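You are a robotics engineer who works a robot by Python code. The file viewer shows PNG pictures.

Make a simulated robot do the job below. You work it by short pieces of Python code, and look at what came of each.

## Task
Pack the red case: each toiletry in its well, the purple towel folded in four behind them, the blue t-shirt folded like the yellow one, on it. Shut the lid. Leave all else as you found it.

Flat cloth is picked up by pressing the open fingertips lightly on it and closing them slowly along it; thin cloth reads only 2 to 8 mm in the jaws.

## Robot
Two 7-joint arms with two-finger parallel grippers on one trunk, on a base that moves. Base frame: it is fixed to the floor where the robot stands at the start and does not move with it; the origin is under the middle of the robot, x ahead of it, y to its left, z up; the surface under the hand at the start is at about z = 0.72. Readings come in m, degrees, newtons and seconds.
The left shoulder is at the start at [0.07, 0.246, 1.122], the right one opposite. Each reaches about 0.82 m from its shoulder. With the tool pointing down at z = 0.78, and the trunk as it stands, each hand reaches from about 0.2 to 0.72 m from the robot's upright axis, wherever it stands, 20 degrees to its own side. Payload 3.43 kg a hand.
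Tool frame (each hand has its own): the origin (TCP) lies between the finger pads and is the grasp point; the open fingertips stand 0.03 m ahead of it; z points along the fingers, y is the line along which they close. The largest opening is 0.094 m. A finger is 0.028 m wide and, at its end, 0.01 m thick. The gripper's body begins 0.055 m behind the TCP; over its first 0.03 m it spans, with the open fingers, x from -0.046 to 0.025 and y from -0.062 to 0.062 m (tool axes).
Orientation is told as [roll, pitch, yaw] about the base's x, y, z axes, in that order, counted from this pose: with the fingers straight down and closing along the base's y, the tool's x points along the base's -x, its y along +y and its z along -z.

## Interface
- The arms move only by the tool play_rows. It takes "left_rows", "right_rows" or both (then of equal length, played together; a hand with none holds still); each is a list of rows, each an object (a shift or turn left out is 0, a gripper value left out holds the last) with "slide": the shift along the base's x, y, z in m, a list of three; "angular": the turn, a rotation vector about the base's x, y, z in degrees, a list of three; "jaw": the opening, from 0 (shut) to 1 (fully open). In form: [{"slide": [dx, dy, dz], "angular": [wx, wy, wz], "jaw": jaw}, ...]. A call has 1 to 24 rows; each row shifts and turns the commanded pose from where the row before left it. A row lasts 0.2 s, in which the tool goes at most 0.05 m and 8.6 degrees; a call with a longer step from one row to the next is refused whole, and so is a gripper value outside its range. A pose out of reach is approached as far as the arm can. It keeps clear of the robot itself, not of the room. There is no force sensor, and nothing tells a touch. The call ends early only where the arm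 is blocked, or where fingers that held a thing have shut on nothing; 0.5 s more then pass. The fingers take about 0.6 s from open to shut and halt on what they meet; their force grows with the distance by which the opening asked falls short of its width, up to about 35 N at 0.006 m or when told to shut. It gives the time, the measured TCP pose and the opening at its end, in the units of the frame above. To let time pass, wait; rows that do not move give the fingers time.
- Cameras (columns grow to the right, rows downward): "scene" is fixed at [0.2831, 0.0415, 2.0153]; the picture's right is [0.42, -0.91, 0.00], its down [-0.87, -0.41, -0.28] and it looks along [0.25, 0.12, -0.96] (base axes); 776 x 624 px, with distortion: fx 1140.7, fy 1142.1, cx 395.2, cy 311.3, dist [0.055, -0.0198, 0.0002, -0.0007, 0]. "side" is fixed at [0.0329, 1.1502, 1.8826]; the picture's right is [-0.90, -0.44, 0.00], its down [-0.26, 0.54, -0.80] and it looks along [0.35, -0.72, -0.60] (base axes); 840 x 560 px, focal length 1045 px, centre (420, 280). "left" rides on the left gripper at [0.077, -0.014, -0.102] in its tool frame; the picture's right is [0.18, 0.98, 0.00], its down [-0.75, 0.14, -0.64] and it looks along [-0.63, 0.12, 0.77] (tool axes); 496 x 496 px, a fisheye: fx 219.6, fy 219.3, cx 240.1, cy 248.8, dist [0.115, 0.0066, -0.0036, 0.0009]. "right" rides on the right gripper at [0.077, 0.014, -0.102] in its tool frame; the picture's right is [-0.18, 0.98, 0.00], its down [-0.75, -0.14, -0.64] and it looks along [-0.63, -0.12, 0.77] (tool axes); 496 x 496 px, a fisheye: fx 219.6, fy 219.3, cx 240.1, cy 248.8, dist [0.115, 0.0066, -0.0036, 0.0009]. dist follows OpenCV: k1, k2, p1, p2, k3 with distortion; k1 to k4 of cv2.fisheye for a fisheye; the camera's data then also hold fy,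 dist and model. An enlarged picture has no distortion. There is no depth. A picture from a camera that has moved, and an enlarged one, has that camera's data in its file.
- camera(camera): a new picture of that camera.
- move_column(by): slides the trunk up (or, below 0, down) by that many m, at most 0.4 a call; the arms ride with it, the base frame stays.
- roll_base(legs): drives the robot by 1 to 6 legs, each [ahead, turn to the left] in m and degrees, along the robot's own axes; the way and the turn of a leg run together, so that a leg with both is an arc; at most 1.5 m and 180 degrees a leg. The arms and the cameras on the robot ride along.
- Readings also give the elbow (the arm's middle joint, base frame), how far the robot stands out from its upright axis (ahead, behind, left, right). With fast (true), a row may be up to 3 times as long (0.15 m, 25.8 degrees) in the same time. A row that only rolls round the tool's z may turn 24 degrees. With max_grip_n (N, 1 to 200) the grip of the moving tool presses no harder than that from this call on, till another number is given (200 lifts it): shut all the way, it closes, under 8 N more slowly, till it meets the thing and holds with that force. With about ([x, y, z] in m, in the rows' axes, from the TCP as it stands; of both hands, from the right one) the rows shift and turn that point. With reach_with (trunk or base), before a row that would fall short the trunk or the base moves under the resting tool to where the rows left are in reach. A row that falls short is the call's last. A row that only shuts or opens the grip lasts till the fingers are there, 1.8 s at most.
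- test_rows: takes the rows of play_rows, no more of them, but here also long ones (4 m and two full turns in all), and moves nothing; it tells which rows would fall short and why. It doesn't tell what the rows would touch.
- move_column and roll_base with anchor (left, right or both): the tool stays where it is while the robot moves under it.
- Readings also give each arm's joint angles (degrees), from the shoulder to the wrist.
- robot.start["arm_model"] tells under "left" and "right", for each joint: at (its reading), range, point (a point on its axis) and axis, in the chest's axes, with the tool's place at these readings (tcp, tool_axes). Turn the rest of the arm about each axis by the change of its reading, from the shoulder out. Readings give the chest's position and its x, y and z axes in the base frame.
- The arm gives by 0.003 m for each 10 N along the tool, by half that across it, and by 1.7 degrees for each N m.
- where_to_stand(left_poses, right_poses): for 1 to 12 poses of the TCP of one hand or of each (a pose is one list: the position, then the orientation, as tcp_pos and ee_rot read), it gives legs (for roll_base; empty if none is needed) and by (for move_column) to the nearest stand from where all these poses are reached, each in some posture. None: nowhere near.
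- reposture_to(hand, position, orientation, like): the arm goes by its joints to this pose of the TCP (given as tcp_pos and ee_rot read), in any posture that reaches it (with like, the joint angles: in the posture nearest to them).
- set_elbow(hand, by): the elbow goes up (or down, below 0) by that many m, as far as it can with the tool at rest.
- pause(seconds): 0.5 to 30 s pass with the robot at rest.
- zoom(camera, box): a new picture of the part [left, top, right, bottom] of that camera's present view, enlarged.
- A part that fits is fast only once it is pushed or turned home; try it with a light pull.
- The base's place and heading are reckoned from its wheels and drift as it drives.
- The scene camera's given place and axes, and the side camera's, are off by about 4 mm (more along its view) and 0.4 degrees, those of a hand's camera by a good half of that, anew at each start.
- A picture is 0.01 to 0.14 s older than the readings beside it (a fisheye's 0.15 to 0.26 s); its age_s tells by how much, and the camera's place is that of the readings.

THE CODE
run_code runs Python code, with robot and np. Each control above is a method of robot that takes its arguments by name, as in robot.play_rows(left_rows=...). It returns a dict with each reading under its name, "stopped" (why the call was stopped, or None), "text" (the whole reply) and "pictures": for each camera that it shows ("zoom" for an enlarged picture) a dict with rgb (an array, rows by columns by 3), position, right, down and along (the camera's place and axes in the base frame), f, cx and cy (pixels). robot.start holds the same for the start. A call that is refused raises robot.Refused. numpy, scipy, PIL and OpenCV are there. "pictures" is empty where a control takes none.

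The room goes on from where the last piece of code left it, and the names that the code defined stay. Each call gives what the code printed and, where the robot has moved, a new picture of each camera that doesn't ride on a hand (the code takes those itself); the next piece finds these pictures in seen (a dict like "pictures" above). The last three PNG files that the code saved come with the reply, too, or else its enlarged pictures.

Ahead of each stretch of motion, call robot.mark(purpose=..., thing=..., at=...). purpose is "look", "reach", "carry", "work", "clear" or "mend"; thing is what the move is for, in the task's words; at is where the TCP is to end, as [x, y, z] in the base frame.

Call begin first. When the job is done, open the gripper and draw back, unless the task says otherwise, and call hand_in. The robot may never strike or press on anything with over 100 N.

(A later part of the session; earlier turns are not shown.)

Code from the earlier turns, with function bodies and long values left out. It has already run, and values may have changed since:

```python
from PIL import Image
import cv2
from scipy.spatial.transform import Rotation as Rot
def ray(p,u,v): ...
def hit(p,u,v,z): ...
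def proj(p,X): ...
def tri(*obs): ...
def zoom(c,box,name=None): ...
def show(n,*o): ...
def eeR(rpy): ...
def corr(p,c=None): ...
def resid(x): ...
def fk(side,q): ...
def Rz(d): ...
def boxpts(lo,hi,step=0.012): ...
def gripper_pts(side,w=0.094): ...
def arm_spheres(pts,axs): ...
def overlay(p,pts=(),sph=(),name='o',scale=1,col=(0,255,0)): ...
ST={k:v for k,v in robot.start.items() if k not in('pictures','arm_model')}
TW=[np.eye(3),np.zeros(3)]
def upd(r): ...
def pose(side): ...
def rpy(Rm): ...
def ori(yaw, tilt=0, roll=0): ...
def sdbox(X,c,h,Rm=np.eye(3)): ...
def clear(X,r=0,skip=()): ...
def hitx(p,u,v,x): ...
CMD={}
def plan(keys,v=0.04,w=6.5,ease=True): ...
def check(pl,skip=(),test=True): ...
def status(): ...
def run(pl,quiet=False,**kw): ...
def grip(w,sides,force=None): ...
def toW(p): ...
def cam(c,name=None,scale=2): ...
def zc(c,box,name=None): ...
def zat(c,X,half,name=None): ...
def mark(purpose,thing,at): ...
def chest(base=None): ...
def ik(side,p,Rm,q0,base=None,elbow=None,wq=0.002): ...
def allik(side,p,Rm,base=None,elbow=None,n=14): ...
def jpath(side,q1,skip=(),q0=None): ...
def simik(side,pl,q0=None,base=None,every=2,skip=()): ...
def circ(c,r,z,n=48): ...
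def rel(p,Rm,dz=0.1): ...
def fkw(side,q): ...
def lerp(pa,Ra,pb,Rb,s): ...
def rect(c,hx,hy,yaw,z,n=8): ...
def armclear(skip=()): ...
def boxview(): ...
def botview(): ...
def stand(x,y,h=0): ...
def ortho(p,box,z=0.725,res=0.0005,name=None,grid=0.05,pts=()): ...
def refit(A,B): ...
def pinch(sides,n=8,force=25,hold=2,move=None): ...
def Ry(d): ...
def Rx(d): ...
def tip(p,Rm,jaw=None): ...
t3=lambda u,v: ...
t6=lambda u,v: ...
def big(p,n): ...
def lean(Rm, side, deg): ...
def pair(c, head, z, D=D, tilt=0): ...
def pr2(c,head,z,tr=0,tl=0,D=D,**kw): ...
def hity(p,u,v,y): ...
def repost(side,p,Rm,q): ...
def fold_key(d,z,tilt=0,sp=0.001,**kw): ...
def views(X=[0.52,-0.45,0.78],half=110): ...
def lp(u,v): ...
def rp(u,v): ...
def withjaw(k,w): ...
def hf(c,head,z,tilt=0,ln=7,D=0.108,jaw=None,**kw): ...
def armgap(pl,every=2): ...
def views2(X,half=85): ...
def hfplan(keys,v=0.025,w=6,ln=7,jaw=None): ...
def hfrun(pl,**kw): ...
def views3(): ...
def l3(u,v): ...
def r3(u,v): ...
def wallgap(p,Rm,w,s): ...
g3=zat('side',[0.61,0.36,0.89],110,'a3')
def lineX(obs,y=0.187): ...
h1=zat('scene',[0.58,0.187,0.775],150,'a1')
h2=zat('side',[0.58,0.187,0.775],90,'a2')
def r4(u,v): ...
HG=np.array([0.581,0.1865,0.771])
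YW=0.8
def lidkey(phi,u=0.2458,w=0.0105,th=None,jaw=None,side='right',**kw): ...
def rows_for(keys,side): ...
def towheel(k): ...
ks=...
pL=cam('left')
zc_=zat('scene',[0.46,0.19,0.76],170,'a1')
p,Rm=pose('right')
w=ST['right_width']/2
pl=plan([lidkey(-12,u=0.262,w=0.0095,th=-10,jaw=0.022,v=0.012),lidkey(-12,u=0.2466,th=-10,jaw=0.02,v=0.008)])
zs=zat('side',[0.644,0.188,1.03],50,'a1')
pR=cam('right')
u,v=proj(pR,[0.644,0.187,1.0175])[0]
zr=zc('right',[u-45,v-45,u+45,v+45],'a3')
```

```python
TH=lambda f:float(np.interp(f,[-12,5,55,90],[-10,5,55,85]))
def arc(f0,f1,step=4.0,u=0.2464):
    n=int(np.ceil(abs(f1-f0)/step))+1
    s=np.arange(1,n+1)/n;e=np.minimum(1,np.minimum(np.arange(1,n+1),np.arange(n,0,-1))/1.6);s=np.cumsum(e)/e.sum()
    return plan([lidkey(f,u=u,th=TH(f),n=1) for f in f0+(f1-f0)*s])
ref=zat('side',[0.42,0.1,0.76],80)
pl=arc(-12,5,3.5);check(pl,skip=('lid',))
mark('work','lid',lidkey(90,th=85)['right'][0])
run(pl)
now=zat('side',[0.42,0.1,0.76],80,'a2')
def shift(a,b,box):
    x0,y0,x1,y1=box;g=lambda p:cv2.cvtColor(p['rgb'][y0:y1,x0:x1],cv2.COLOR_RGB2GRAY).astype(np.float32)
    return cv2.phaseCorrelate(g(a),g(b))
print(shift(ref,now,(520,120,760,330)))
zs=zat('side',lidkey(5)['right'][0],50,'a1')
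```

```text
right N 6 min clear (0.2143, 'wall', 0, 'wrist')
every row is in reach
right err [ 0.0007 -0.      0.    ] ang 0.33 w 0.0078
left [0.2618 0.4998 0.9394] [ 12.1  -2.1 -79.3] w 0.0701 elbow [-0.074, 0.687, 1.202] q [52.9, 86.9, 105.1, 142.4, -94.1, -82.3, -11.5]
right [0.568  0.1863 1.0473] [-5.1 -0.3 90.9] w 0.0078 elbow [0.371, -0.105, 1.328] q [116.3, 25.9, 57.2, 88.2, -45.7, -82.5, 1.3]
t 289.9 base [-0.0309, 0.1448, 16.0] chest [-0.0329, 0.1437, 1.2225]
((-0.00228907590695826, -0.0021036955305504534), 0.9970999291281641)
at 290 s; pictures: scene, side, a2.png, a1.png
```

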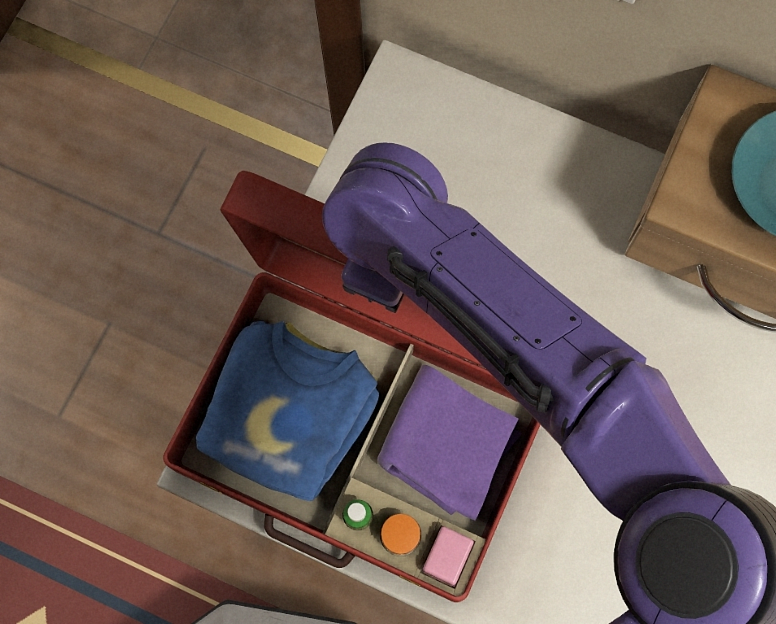

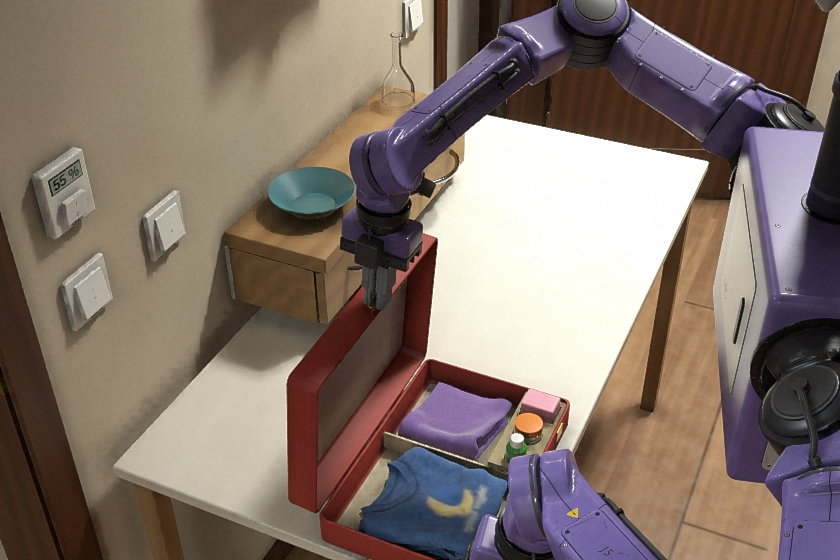

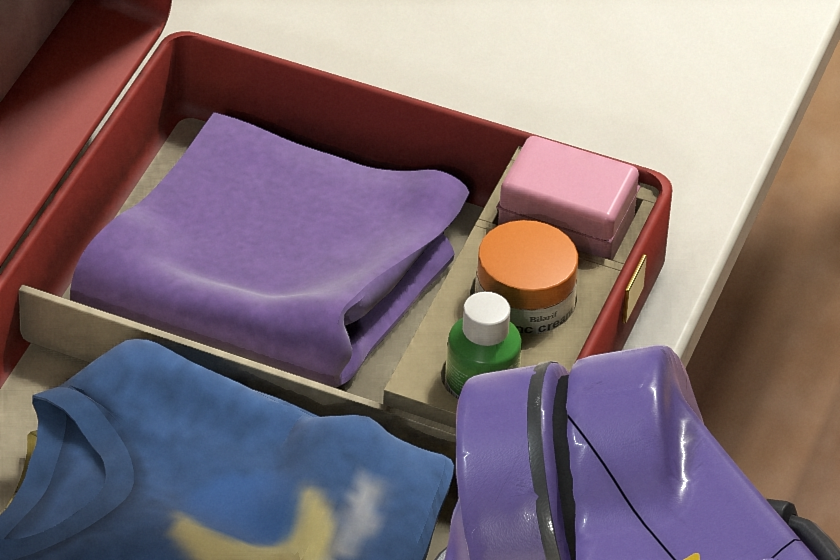

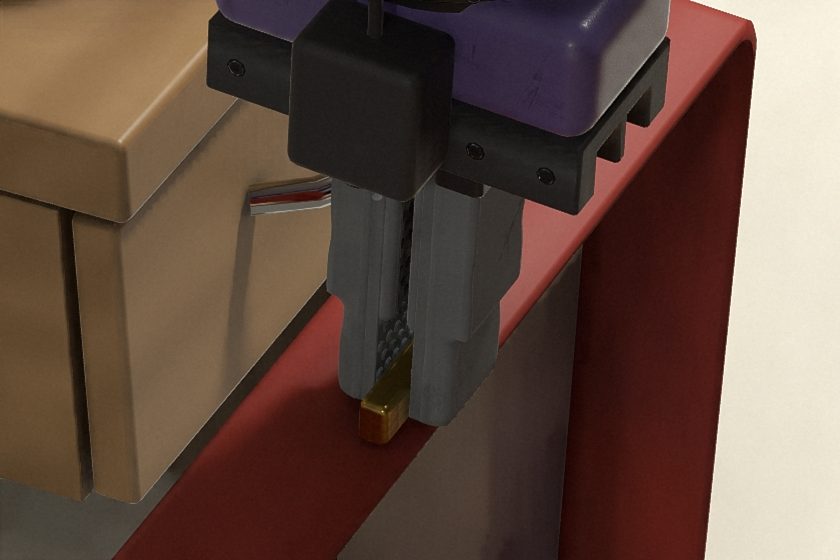

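```python
check(arc(5,90,4.5),skip=('lid','case'))
pl=arc(5,56,4.5);print(armgap(pl))
run(pl)
zs=zat('side',lidkey(56)['right'][0],60,'a1')
pR=cam('right');u,v=proj(pR,pose('right')[0]+pose('right')[1]@[0,0,0.025])[0];zr=zc('right',[u-45,v-45,u+45,v+45],'a3')
pl=arc(56,90,3.5);check(pl,skip=('lid','case'));print(armgap(pl));simik('right',pl,skip=('lid',))
```

```text
right N 20 min clear (0.0486, 'table', 20)
every row is in reach
Traceback (most recent call last):
  File "code147", line 2, in <module>
    pl=arc(5,56,4.5);print(armgap(pl))
                           ~~~~~~^^^^
  File "code117", line 6, in armgap
    p,Rm,j=pl['poses'][s][i];q[s],e,el,sp=ik(s,p,Rm,q[s],None,wq=0.05);g=gripper_pts(s,j*0.094)@Rm.T+p
           ~~~~~~~~~~~^^^
KeyError: 'left'
at 290 s; pictures: scene, side
```

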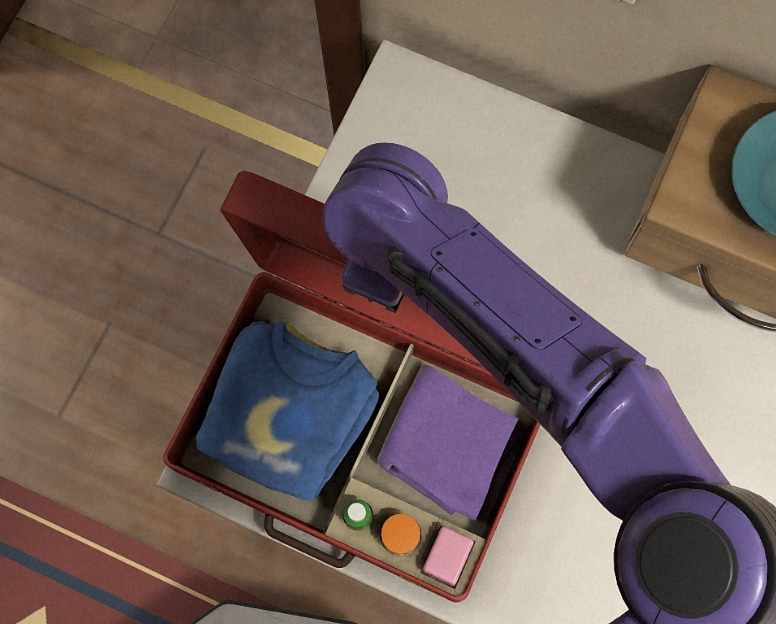

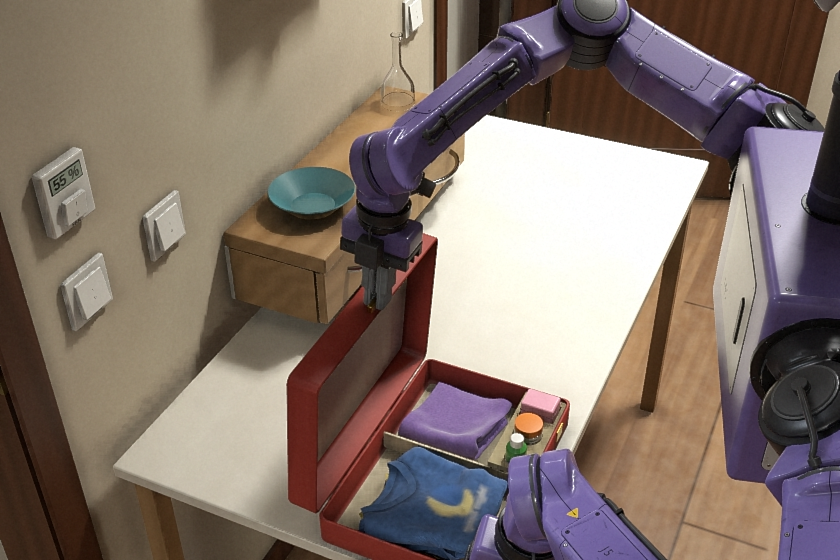

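```python
pl=arc(5,56,4.5)
mark('work','lid',lidkey(90,th=85)['right'][0])
run(pl)
zs=zat('side',lidkey(56)['right'][0],60,'a1')
pR=cam('right');u,v=proj(pR,pose('right')[0]+pose('right')[1]@[0,0,0.025])[0];zr=zc('right',[u-45,v-45,u+45,v+45],'a3')
pl=arc(56,90,3.5);check(pl,skip=('lid','case'));simik('right',pl,skip=('lid',));
```

```text
right err [0.001  0.0002 0.0003] ang 0.26 w 0.0077
left [0.2619 0.4998 0.9395] [ 12.1  -2.1 -79.3] w 0.0701 elbow [-0.074, 0.687, 1.202] q [52.8, 86.9, 105.1, 142.4, -94.2, -82.2, -11.5]
right [0.3588 0.1836 0.9346] [-56.   -0.2  90.9] w 0.0077 elbow [0.319, 0.088, 1.329] q [117.4, -15.4, 42.3, 130.8, -92.0, -104.0, 111.3]
t 292.9 base [-0.0309, 0.1448, 16.0] chest [-0.0327, 0.1437, 1.223]
right N 11 min clear (0.0486, 'table', 11)
every row is in reach
0 [0.358 0.183 0.934] [ 117.  -15.   42.  131.  -92. -104.  111.] 0.0 [0.35 0.09 1.33] (0.2167, 'case')
2 [0.344 0.183 0.913] [ 112.  -23.   39.  127.  -88. -112.  121.] 0.0 [0.34 0.13 1.3 ] (0.197, 'case')
4 [0.329 0.183 0.885] [  97.  -23.   35.  121.  -82. -132.  132.] 0.0 [0.35 0.13 1.23] (0.1746, 'case')
6 [0.318 0.183 0.856] [  85.  -23.   31.  113.  -74. -151.  145.] 0.0 [0.34 0.12 1.17] (0.1551, 'case')
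8 [0.31  0.183 0.825] [  75.  -23.   26.  104.  -68. -164.  156.] 0.0055 [0.33 0.12 1.13] (0.1379, 'case')
10 [0.305 0.183 0.794] [  67.  -23.   22.   95.  -73. -164.  154.] 0.0177 [0.32 0.11 1.09] (0.1195, 'table')
11 [0.305 0.183 0.784] [  64.  -23.   20.   91.  -75. -164.  153.] 0.0203 [0.31 0.11 1.08] (0.1113, 'table')
at 293 s; pictures: scene, side, a1.png, a3.png
```

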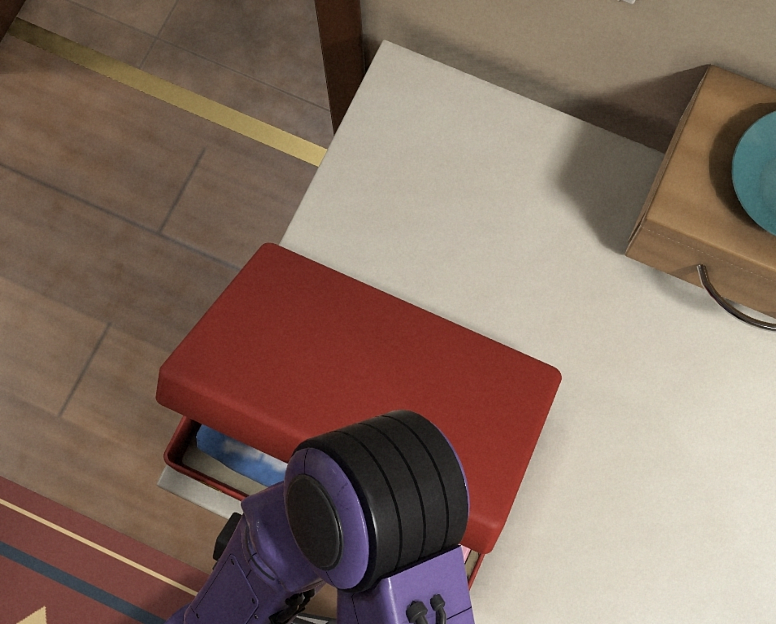

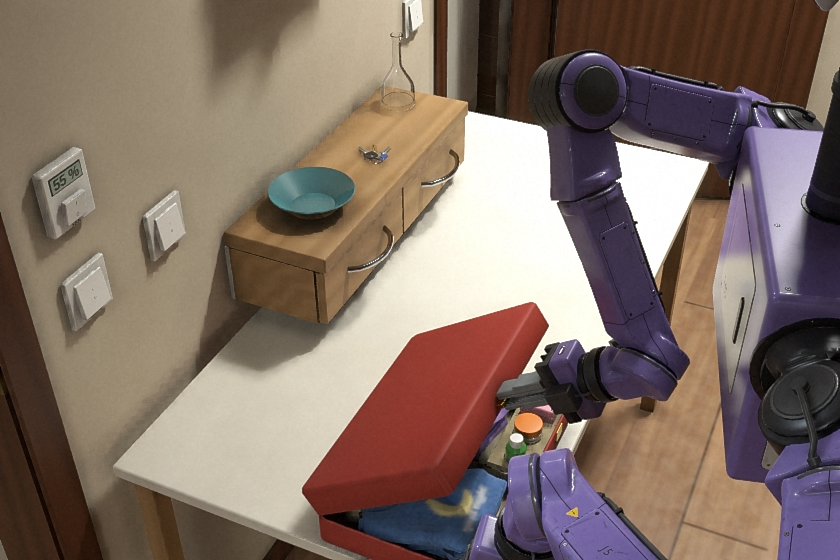

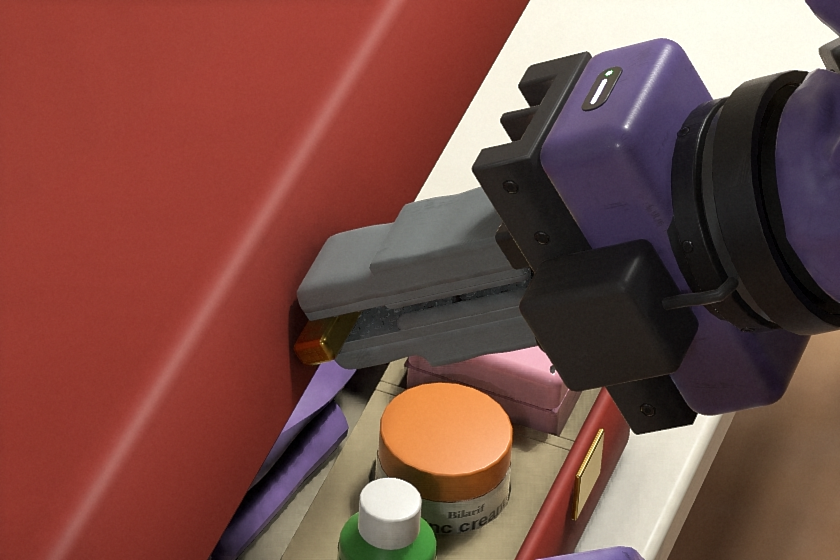

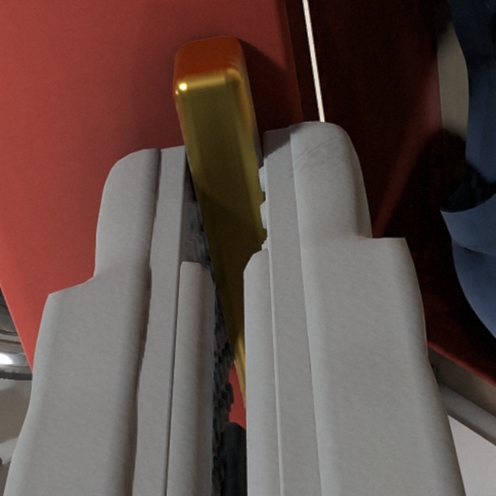

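```python
c,Rc_=chest();hd=np.degrees(np.arctan2(Rc_[1,0],Rc_[0,0]));print(c,hd)
for back,dz,the,yawoff in [(0,0,85,0),(0,0,78,0),(0,0,74,0),(0,0.03,80,0),(0,-0.08,82,0),(0.08,0,85,0),(0.12,0,88,0)]:
    B=(c[0]-back*Rc_[0,0],c[1]-back*Rc_[1,0],hd,c[2]+dz);q=np.array(ST['right_joint angles']);out=[]
    for f in np.linspace(56,90,10):
        k=lidkey(f,u=0.2468,th=np.interp(f,[56,90],[56,the]))['right'];q,e,el,sp=ik('right',k[0],k[1],q,B,wq=0.05);out.append(e)
    print(back,dz,the,np.round(q),round(max(out),4),np.round(el,2))
```

```text
[-0.0026  0.1504  1.223 ] 15.664842700940044
0 0 85 [  64.  -23.   20.   91.  -75. -164.  153.] 0.0205 [0.31 0.11 1.08]
0 0 78 [  66.  -23.   22.   95.  -73. -164.  154.] 0.0015 [0.32 0.11 1.09]
0 0 74 [  69.  -23.   24.   98.  -80. -154.  146.] 0.0 [0.32 0.11 1.1 ]
0 0.03 80 [  58.  -23.   19.   85.  -78. -161.  150.] 0.0 [0.3  0.11 1.09]
0 -0.08 82 [  83.  -23.   30.  113.  -64. -164.  157.] 0.0261 [0.34 0.12 1.09]
0.08 0 85 [  68.  -23.   18.   84.  -90. -147.  135.] 0.0 [0.25 0.09 1.1 ]
0.12 0 88 [  67.  -23.   16.   77.  -97. -139.  127.] 0.0 [0.21 0.08 1.1 ]
at 293 s; pictures: none, as the robot has not moved
```

```python
fs=[58,61.5,65.5,69.5,73.5,77.5,81,84,86.3,88,89.2,90]
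pl=plan([lidkey(f,u=np.interp(f,[56,90],[0.2464,0.2472]),th=np.interp(f,[56,90],[56,77]),n=1) for f in fs])
check(pl,skip=('lid','case'))
mark('work','lid',pl['poses']['right'][-1][0])
run(pl)
print(pose('right')[0]+pose('right')[1]@[0,0,0.03])
zs=zat('side',[0.34,0.19,0.775],60,'a1')
pR=cam('right');Image.fromarray(cv2.resize(pR['rgb'][20:330,100:400],None,fx=2.8,fy=2.8,interpolation=cv2.INTER_CUBIC)).save('a3.png')
pL=cam('left');u,v=proj(pL,[0.37,0.365,0.77])[0];zl=zc('left',[u-45,v-45,u+45,v+45],'a2')
```

```text
right N 12 min clear (0.0518, 'table', 12)
every row is in reach
right err [ 0.0007 -0.0007  0.0025] ang 1.43 w 0.0093
left [0.2611 0.4997 0.9394] [ 12.2  -2.1 -79.3] w 0.0701 elbow [-0.074, 0.687, 1.202] q [52.8, 86.9, 105.1, 142.4, -94.2, -82.2, -11.5]
right [0.3053 0.1819 0.7907] [-78.4  -0.1  91.1] w 0.0093 elbow [0.256, -0.08, 0.976] q [33.3, 14.7, 62.3, 95.4, -151.8, -157.1, 99.0]
t 297.6 base [-0.0309, 0.1448, 16.0] chest [-0.0337, 0.1435, 1.2229]
[0.3347 0.1825 0.7847]
at 298 s; pictures: scene, side, a1.png, a3.png, a2.png
```

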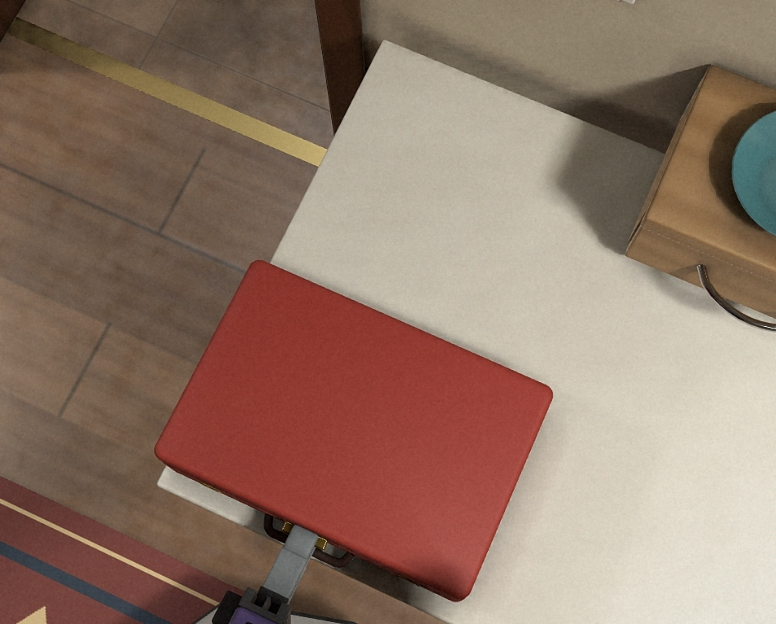

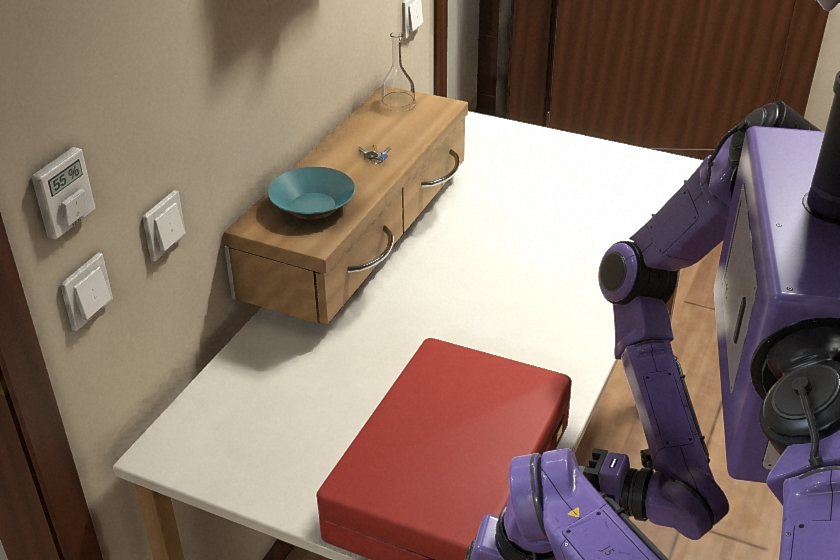

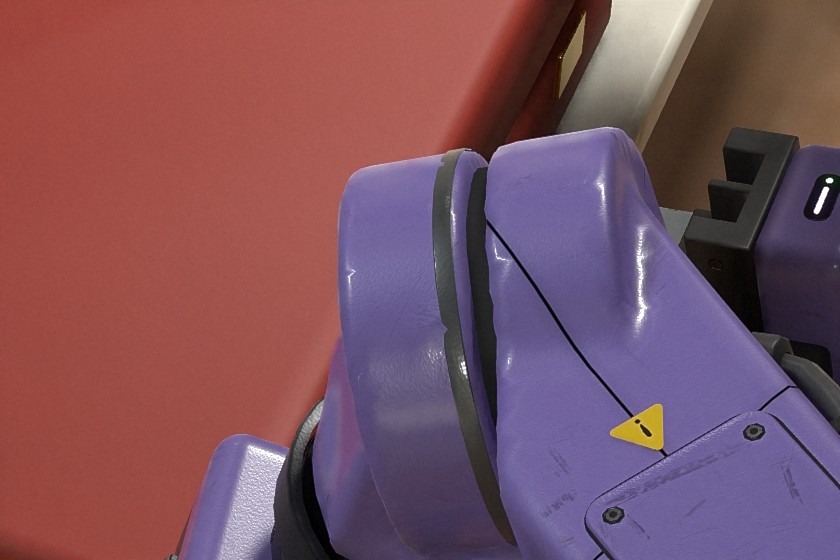

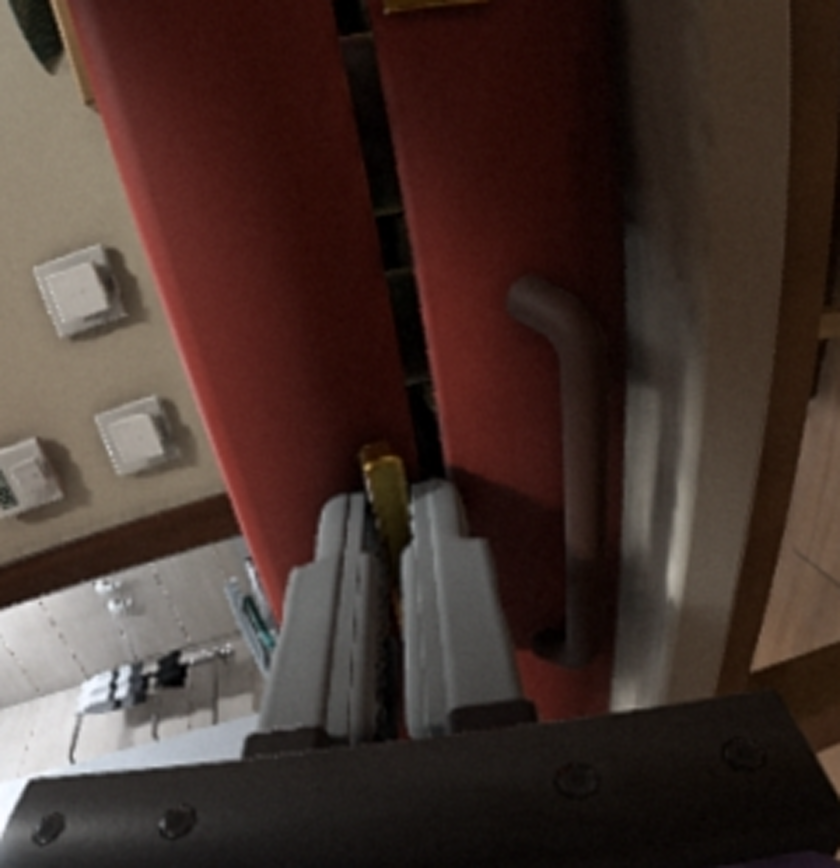

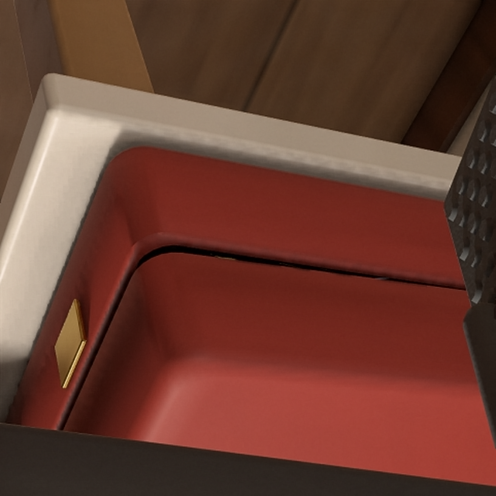

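```python
def r5(u,v): return (100+u/2.8,20+v/2.8)
for a,b in [((398,350),(426,350)),((345,100),(387,100))]:
    A=hitx(pR,*r5(*a),0.339);B=hitx(pR,*r5(*b),0.340);print(A,B,A[2]-B[2])
u,v=proj(pR,[0.339,0.14,0.775])[0];z5=zc('right',[u-60,v-60,u+60,v+60],'a1')
im=np.clip((z5['rgb']/255.)**0.55*255,0,255).astype(np.uint8);Image.fromarray(cv2.resize(im,None,fx=1.6,fy=1.6,interpolation=cv2.INTER_CUBIC)).save('a1.png')
zat('side',[0.47,0.365,0.775],70,'a2');zat('scene',[0.33,0.185,0.78],60,'a3')
r=upd(robot.camera(camera='right'));print(pose('right')[0]-CMD['right'][0],Rot.from_matrix(pose('right')[1]@CMD['right'][1].T).as_rotvec(degrees=True))
```

```text
[0.339  0.1389 0.777 ] [0.34   0.1405 0.7708] 0.006190683609018532
[0.339  0.0896 0.7781] [0.34   0.0908 0.7702] 0.007848754687843185
[ 0.0007 -0.0007  0.0025] [ 0.123  -1.3982  0.2844]
at 298 s; pictures: a1.png, a2.png, a3.png
```

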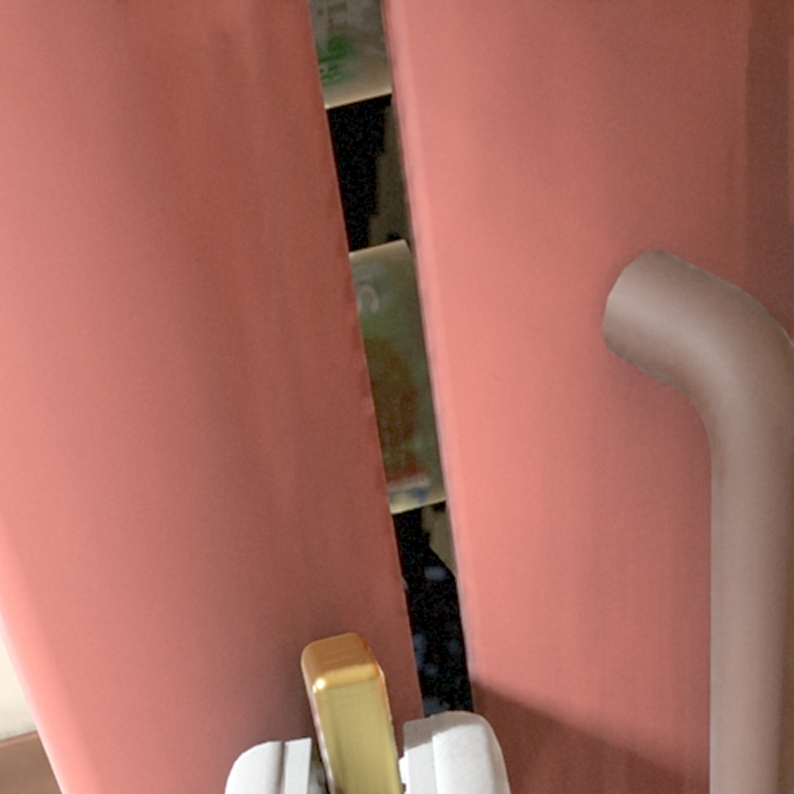

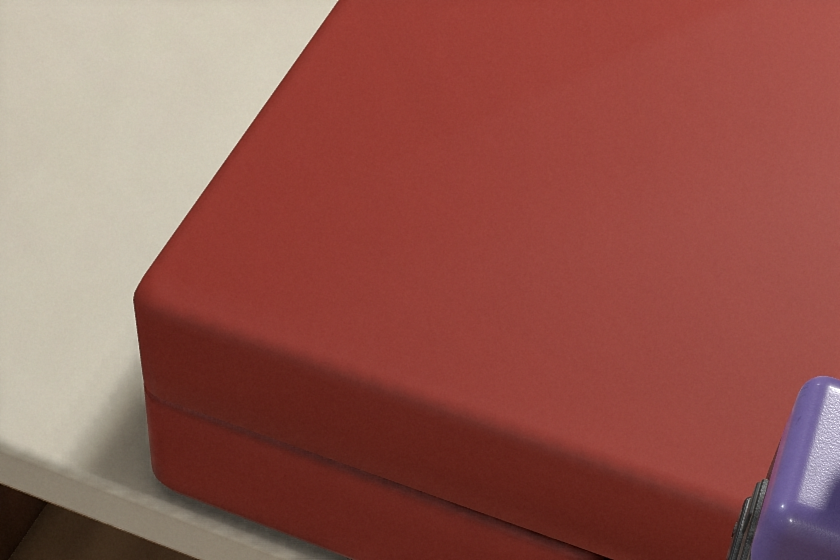

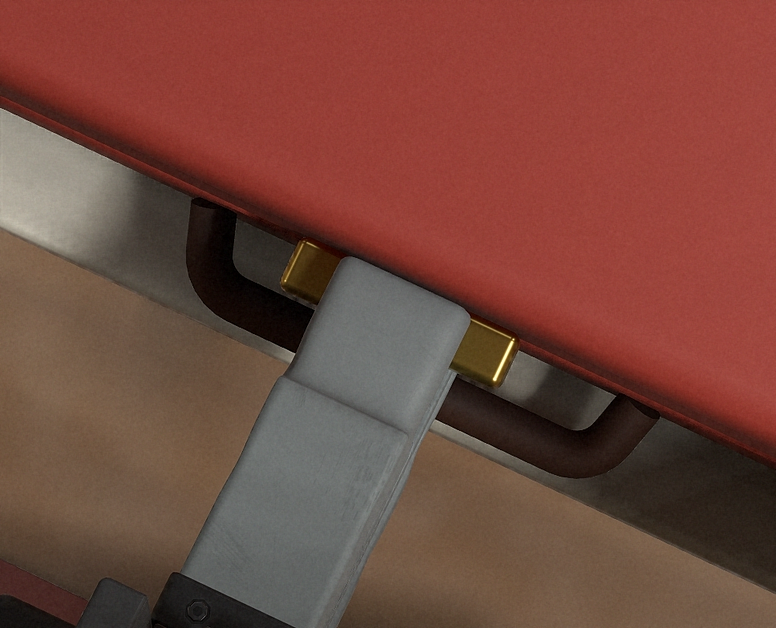

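```python
def tolid(X,phi=-12): return Ry(phi)@Rz(-YW)@(X-HG)
for nm,p,uv in [('lining corner -y (side)',g3,(693,55)),('lining edge -y (side)',g3,(686,10))]:
    print(nm,tolid(hity(p,*uv,0.008)))
print('lining bottom edge',tolid(lineX([(h1,(141,126),(712,372)),(h2,(204,457),(494,52))])))
print('rim',tolid(np.array([0.6309,0.187,1.0068])),'outer top',tolid(np.array([0.6757,0.187,0.9966])))
```

```text
lining corner -y (side) [ 0.0515 -0.1792 -0.0027]
lining edge -y (side) [ 0.048  -0.1793  0.0337]
lining bottom edge [ 0.0447 -0.0001  0.0044]
rim [-0.0002 -0.0002  0.241 ] outer top [ 0.0457 -0.0008  0.2404]
at 298 s; pictures: none, as the robot has not moved
```

```python
p0,R0=CMD['right']
mark('work','lid',p0+[0,0,-0.006])
pl=plan([{'right':(p0+np.array([0,0,-0.006]),R0),'n':5}])
run(pl,max_grip_n=200)
def gap():
    pR=cam('right');u,v=proj(pR,[0.339,0.14,0.775])[0];z5=zc('right',[u-60,v-60,u+60,v+60])
    im=np.clip((z5['rgb']/255.)**0.55*255,0,255).astype(np.uint8);Image.fromarray(cv2.resize(im,None,fx=1.6,fy=1.6,interpolation=cv2.INTER_CUBIC)).save('a1.png')
    pL=cam('left');u,v=proj(pL,[0.37,0.365,0.77])[0];zc('left',[u-45,v-45,u+45,v+45],'a2')
    print('tip',pose('right')[0]+pose('right')[1]@[0,0,0.03],ST['right_width']);return z5
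z5=gap()
```

```text
right err [ 0.0004 -0.0007  0.0032] ang 1.83 w 0.0093
left [0.2609 0.5    0.9395] [ 12.2  -2.1 -79.3] w 0.0701 elbow [-0.074, 0.687, 1.202] q [52.8, 86.9, 105.1, 142.4, -94.2, -82.2, -11.5]
right [0.305  0.1819 0.7854] [-78.8  -0.1  91.1] w 0.0093 elbow [0.254, -0.078, 0.975] q [33.1, 14.1, 61.8, 94.0, -152.1, -156.5, 99.5]
t 298.9 base [-0.0309, 0.1448, 16.0] chest [-0.0339, 0.1438, 1.2228]
tip [0.3344 0.1825 0.7796] 0.0093
at 299 s; pictures: scene, side, a1.png, a2.png
```

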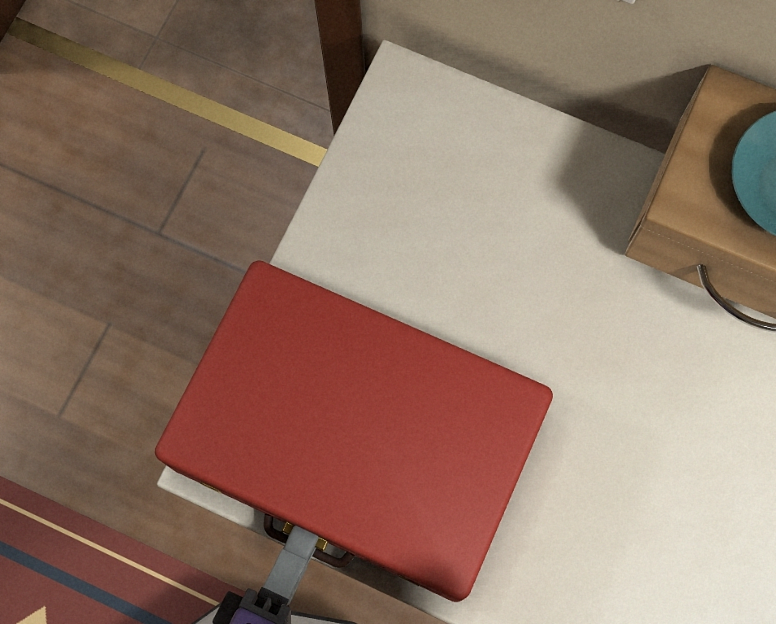

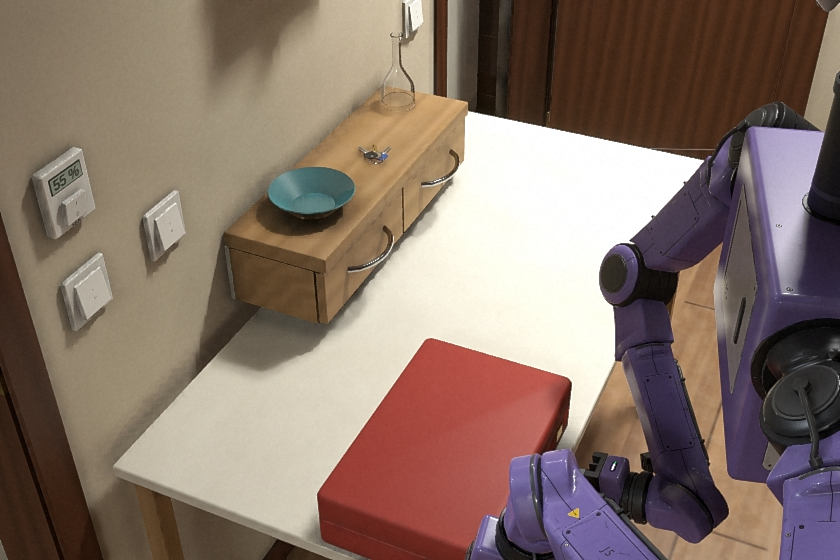

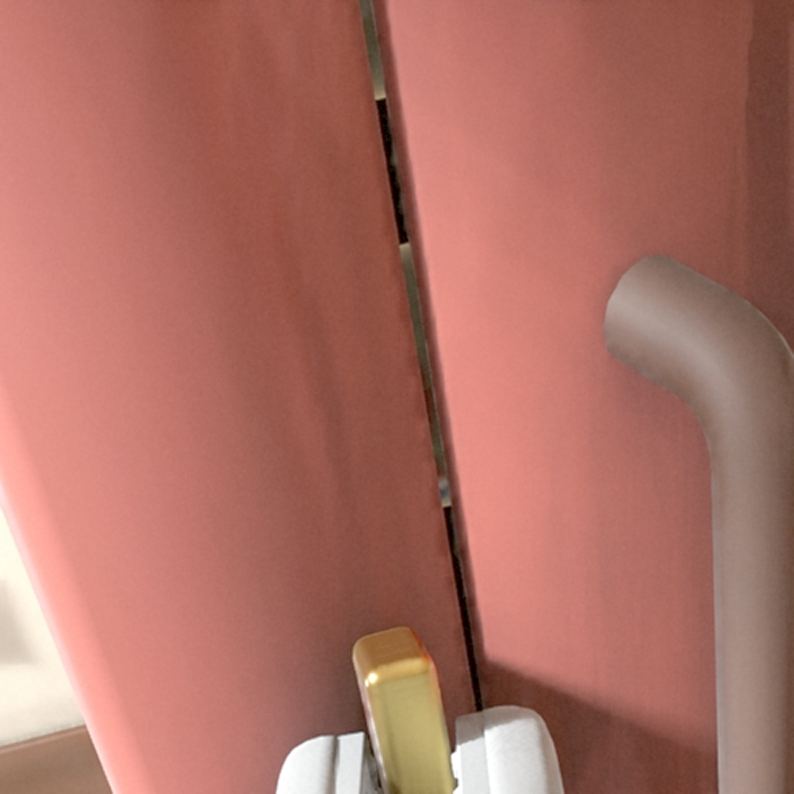

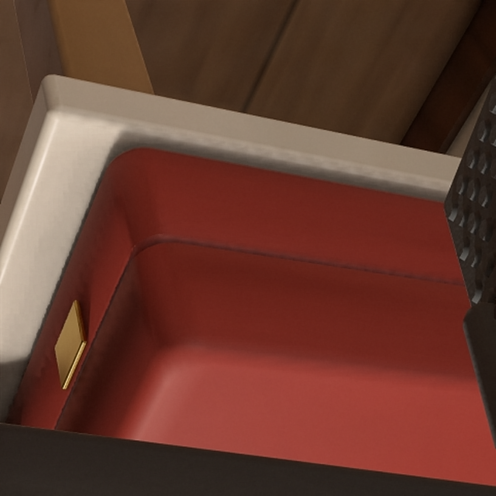

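```python
mark('work','lid',p0+[0,0,-0.0085])
run(plan([{'right':(p0+np.array([0,0,-0.0085]),R0),'n':2}]),quiet=True)
z5=gap();a=cv2.imread('a1.png');zt=pose('right')[0][2]
mark('work','lid',[p0[0],p0[1],zt+0.001])
run(plan([{'right':(np.array([p0[0],p0[1],zt+0.0008]),R0),'n':3}]))
z5=gap();b=cv2.imread('a1.png');cv2.imwrite('a1.png',np.hstack([a,b]))
```

```text
right err [ 0.0003 -0.0007  0.0053] ang 1.95 w 0.0091
tip [0.3343 0.1825 0.7792] 0.0091
right err [ 0.0003 -0.0007 -0.0002] ang 0.89 w 0.0094
left [0.2616 0.5001 0.9395] [ 12.1  -2.1 -79.3] w 0.0701 elbow [-0.074, 0.687, 1.202] q [52.9, 86.9, 105.1, 142.4, -94.1, -82.3, -11.5]
right [0.3049 0.1819 0.7856] [-77.8  -0.1  91.2] w 0.0094 elbow [0.256, -0.078, 0.975] q [33.4, 14.4, 61.8, 94.9, -151.6, -156.1, 99.1]
t 300.6 base [-0.0309, 0.1448, 16.0] chest [-0.033, 0.144, 1.2226]
tip [0.3342 0.1825 0.7793] 0.0094
at 301 s; pictures: scene, side, a2.png, a1.png
```

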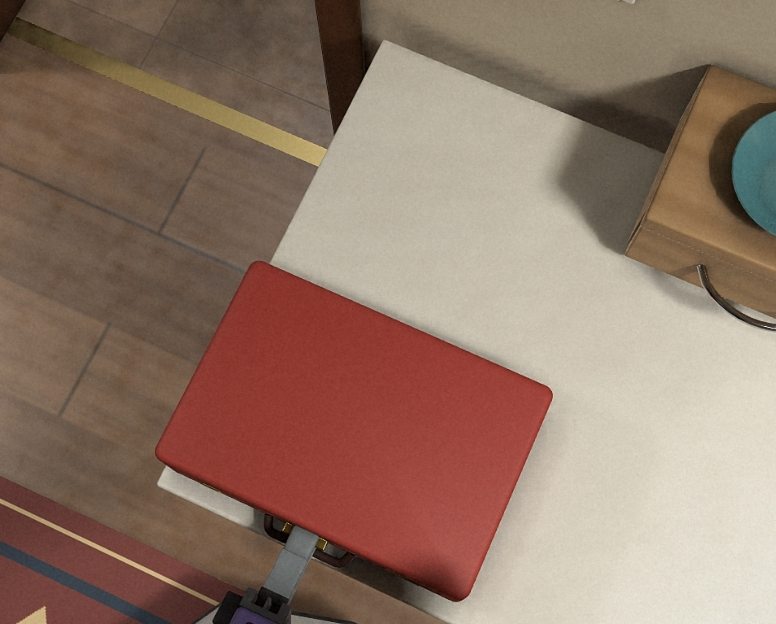

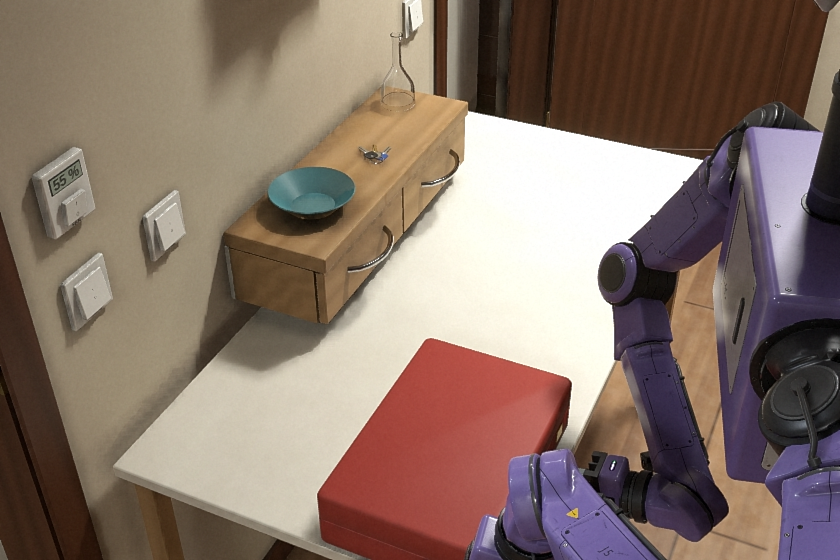

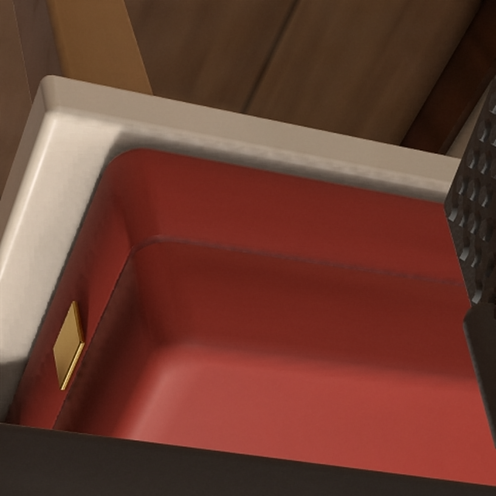

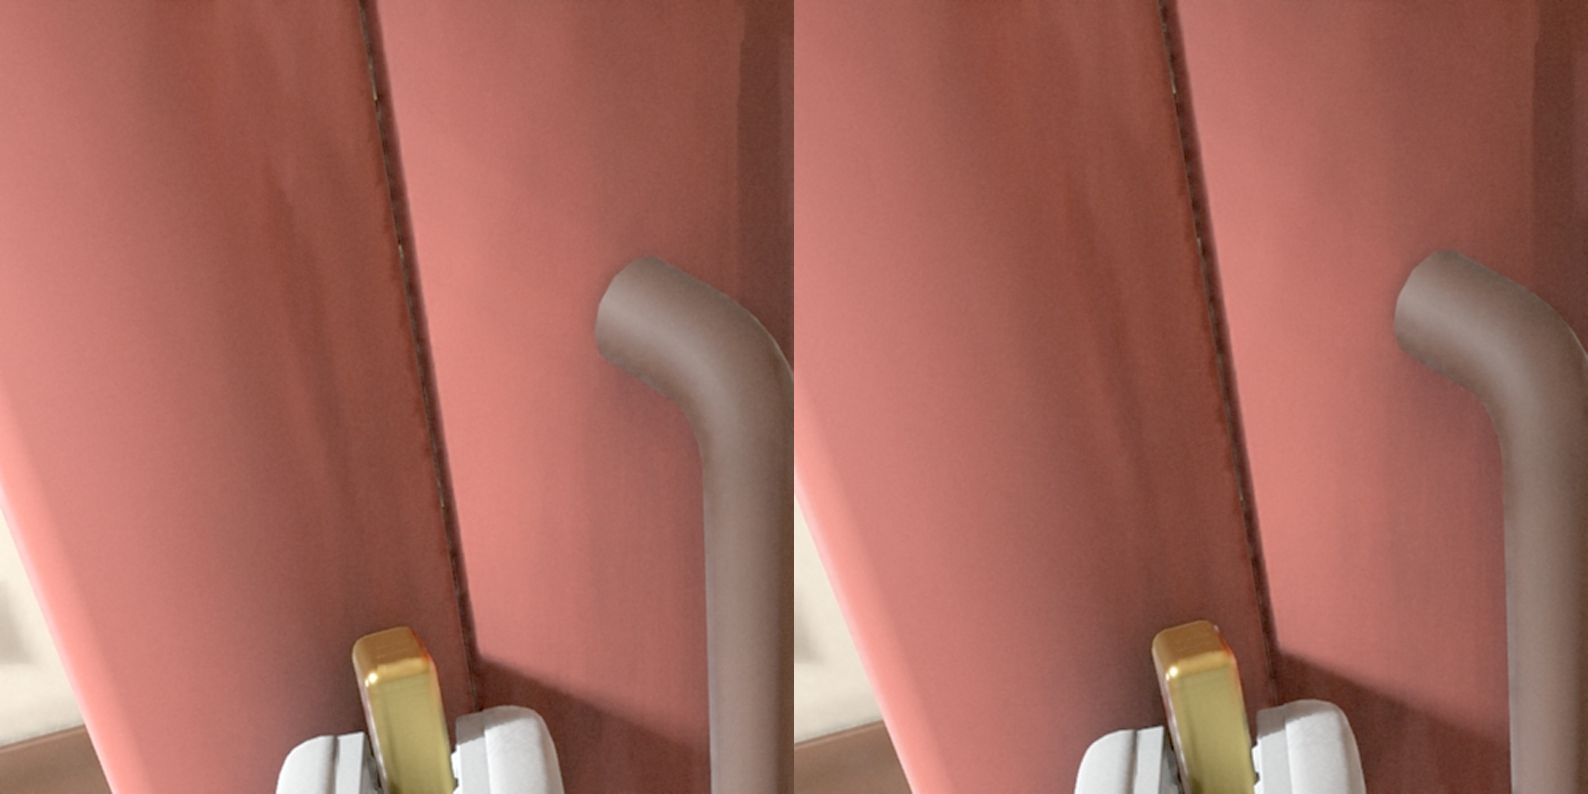

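```python
t0=pose('right')[0]+pose('right')[1]@[0,0,0.03]
Rp=lambda th:Rz(YW)@Ry(-th)@ori(90)
pl=plan([{'right':tip(t0+[0,0,0.0005],Rp(77),0.017),'n':3},{'right':tip(t0+[0,0,0.0005],Rp(77),0.017),'n':1},{'right':tip(t0+[-0.02,0,0.005],Rp(75),0.018),'v':0.012},
         {'right':tip([0.285,0.15,0.84],Rp(60),0.05)},{'right':tip([0.265,0.07,0.91],Rp(42),0.085)}],v=0.035,w=6)
check(pl,skip=('lid','case'));simik('right',pl,skip=('lid',),every=3)
mark('clear','lid',pl['poses']['right'][-1][0])
run(pl)
pR=cam('right');Image.fromarray(cv2.resize(pR['rgb'],None,fx=1.8,fy=1.8,interpolation=cv2.INTER_CUBIC)).save('a1.png')
pL=cam('left');u,v=proj(pL,[0.37,0.365,0.77])[0];zc('left',[u-45,v-45,u+45,v+45],'a2')
u,v=proj(pR,[0.339,0.187,0.772])[0];zc('right',[u-50,v-50,u+50,v+50],'a3');
```

```text
right N 12 min clear (0.0417, 'table', 4)
right hand would fall short: row 10, 11, 12 (row 10: the arm would meet the robot's body; short by 0.008 m and 1.0 degrees; the last pose is in reach with the trunk moved by -0.4 m; with reach_with the robot looks for a place from which the rows are in reach)
0 [0.305 0.183 0.786] [  33.   14.   62.   95. -151. -156.   99.] 0.0 [ 0.28 -0.07  0.98] (0.1234, 'case')
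3 [0.305 0.182 0.787] [  33.   15.   62.   95. -151. -156.   99.] 0.0 [ 0.28 -0.07  0.98] (0.1235, 'case')
6 [0.285 0.182 0.792] [  31.   15.   64.   98. -151. -159.   98.] 0.0 [ 0.27 -0.08  0.97] (0.1298, 'case')
9 [0.257 0.142 0.864] [  27.   29.   72.  127. -143. -164.   91.] 0.0 [ 0.27 -0.15  0.98] (0.1779, 'case')
12 [0.245 0.07  0.932] [  -1.   38.   96.  144. -163. -153.   59.] 0.0386 [ 0.17 -0.22  0.98] (0.2315, 'table')
right err [ 0.0079  0.0492 -0.0435] ang 10.01 w 0.068
left [0.2616 0.5002 0.9393] [ 12.1  -2.1 -79.3] w 0.0701 elbow [-0.074, 0.687, 1.202] q [52.9, 86.9, 105.1, 142.4, -94.1, -82.2, -11.5]
right [0.2529 0.1189 0.8888] [-52.   -0.4  91. ] w 0.068 elbow [0.242, -0.181, 0.991] q [26.3, 34.7, 74.1, 137.3, -139.5, -164.0, 88.4]
t 303.2 base [-0.0309, 0.1448, 16.0] chest [-0.033, 0.1441, 1.2228]
at 303 s; pictures: scene, side, a1.png, a2.png, a3.png
```

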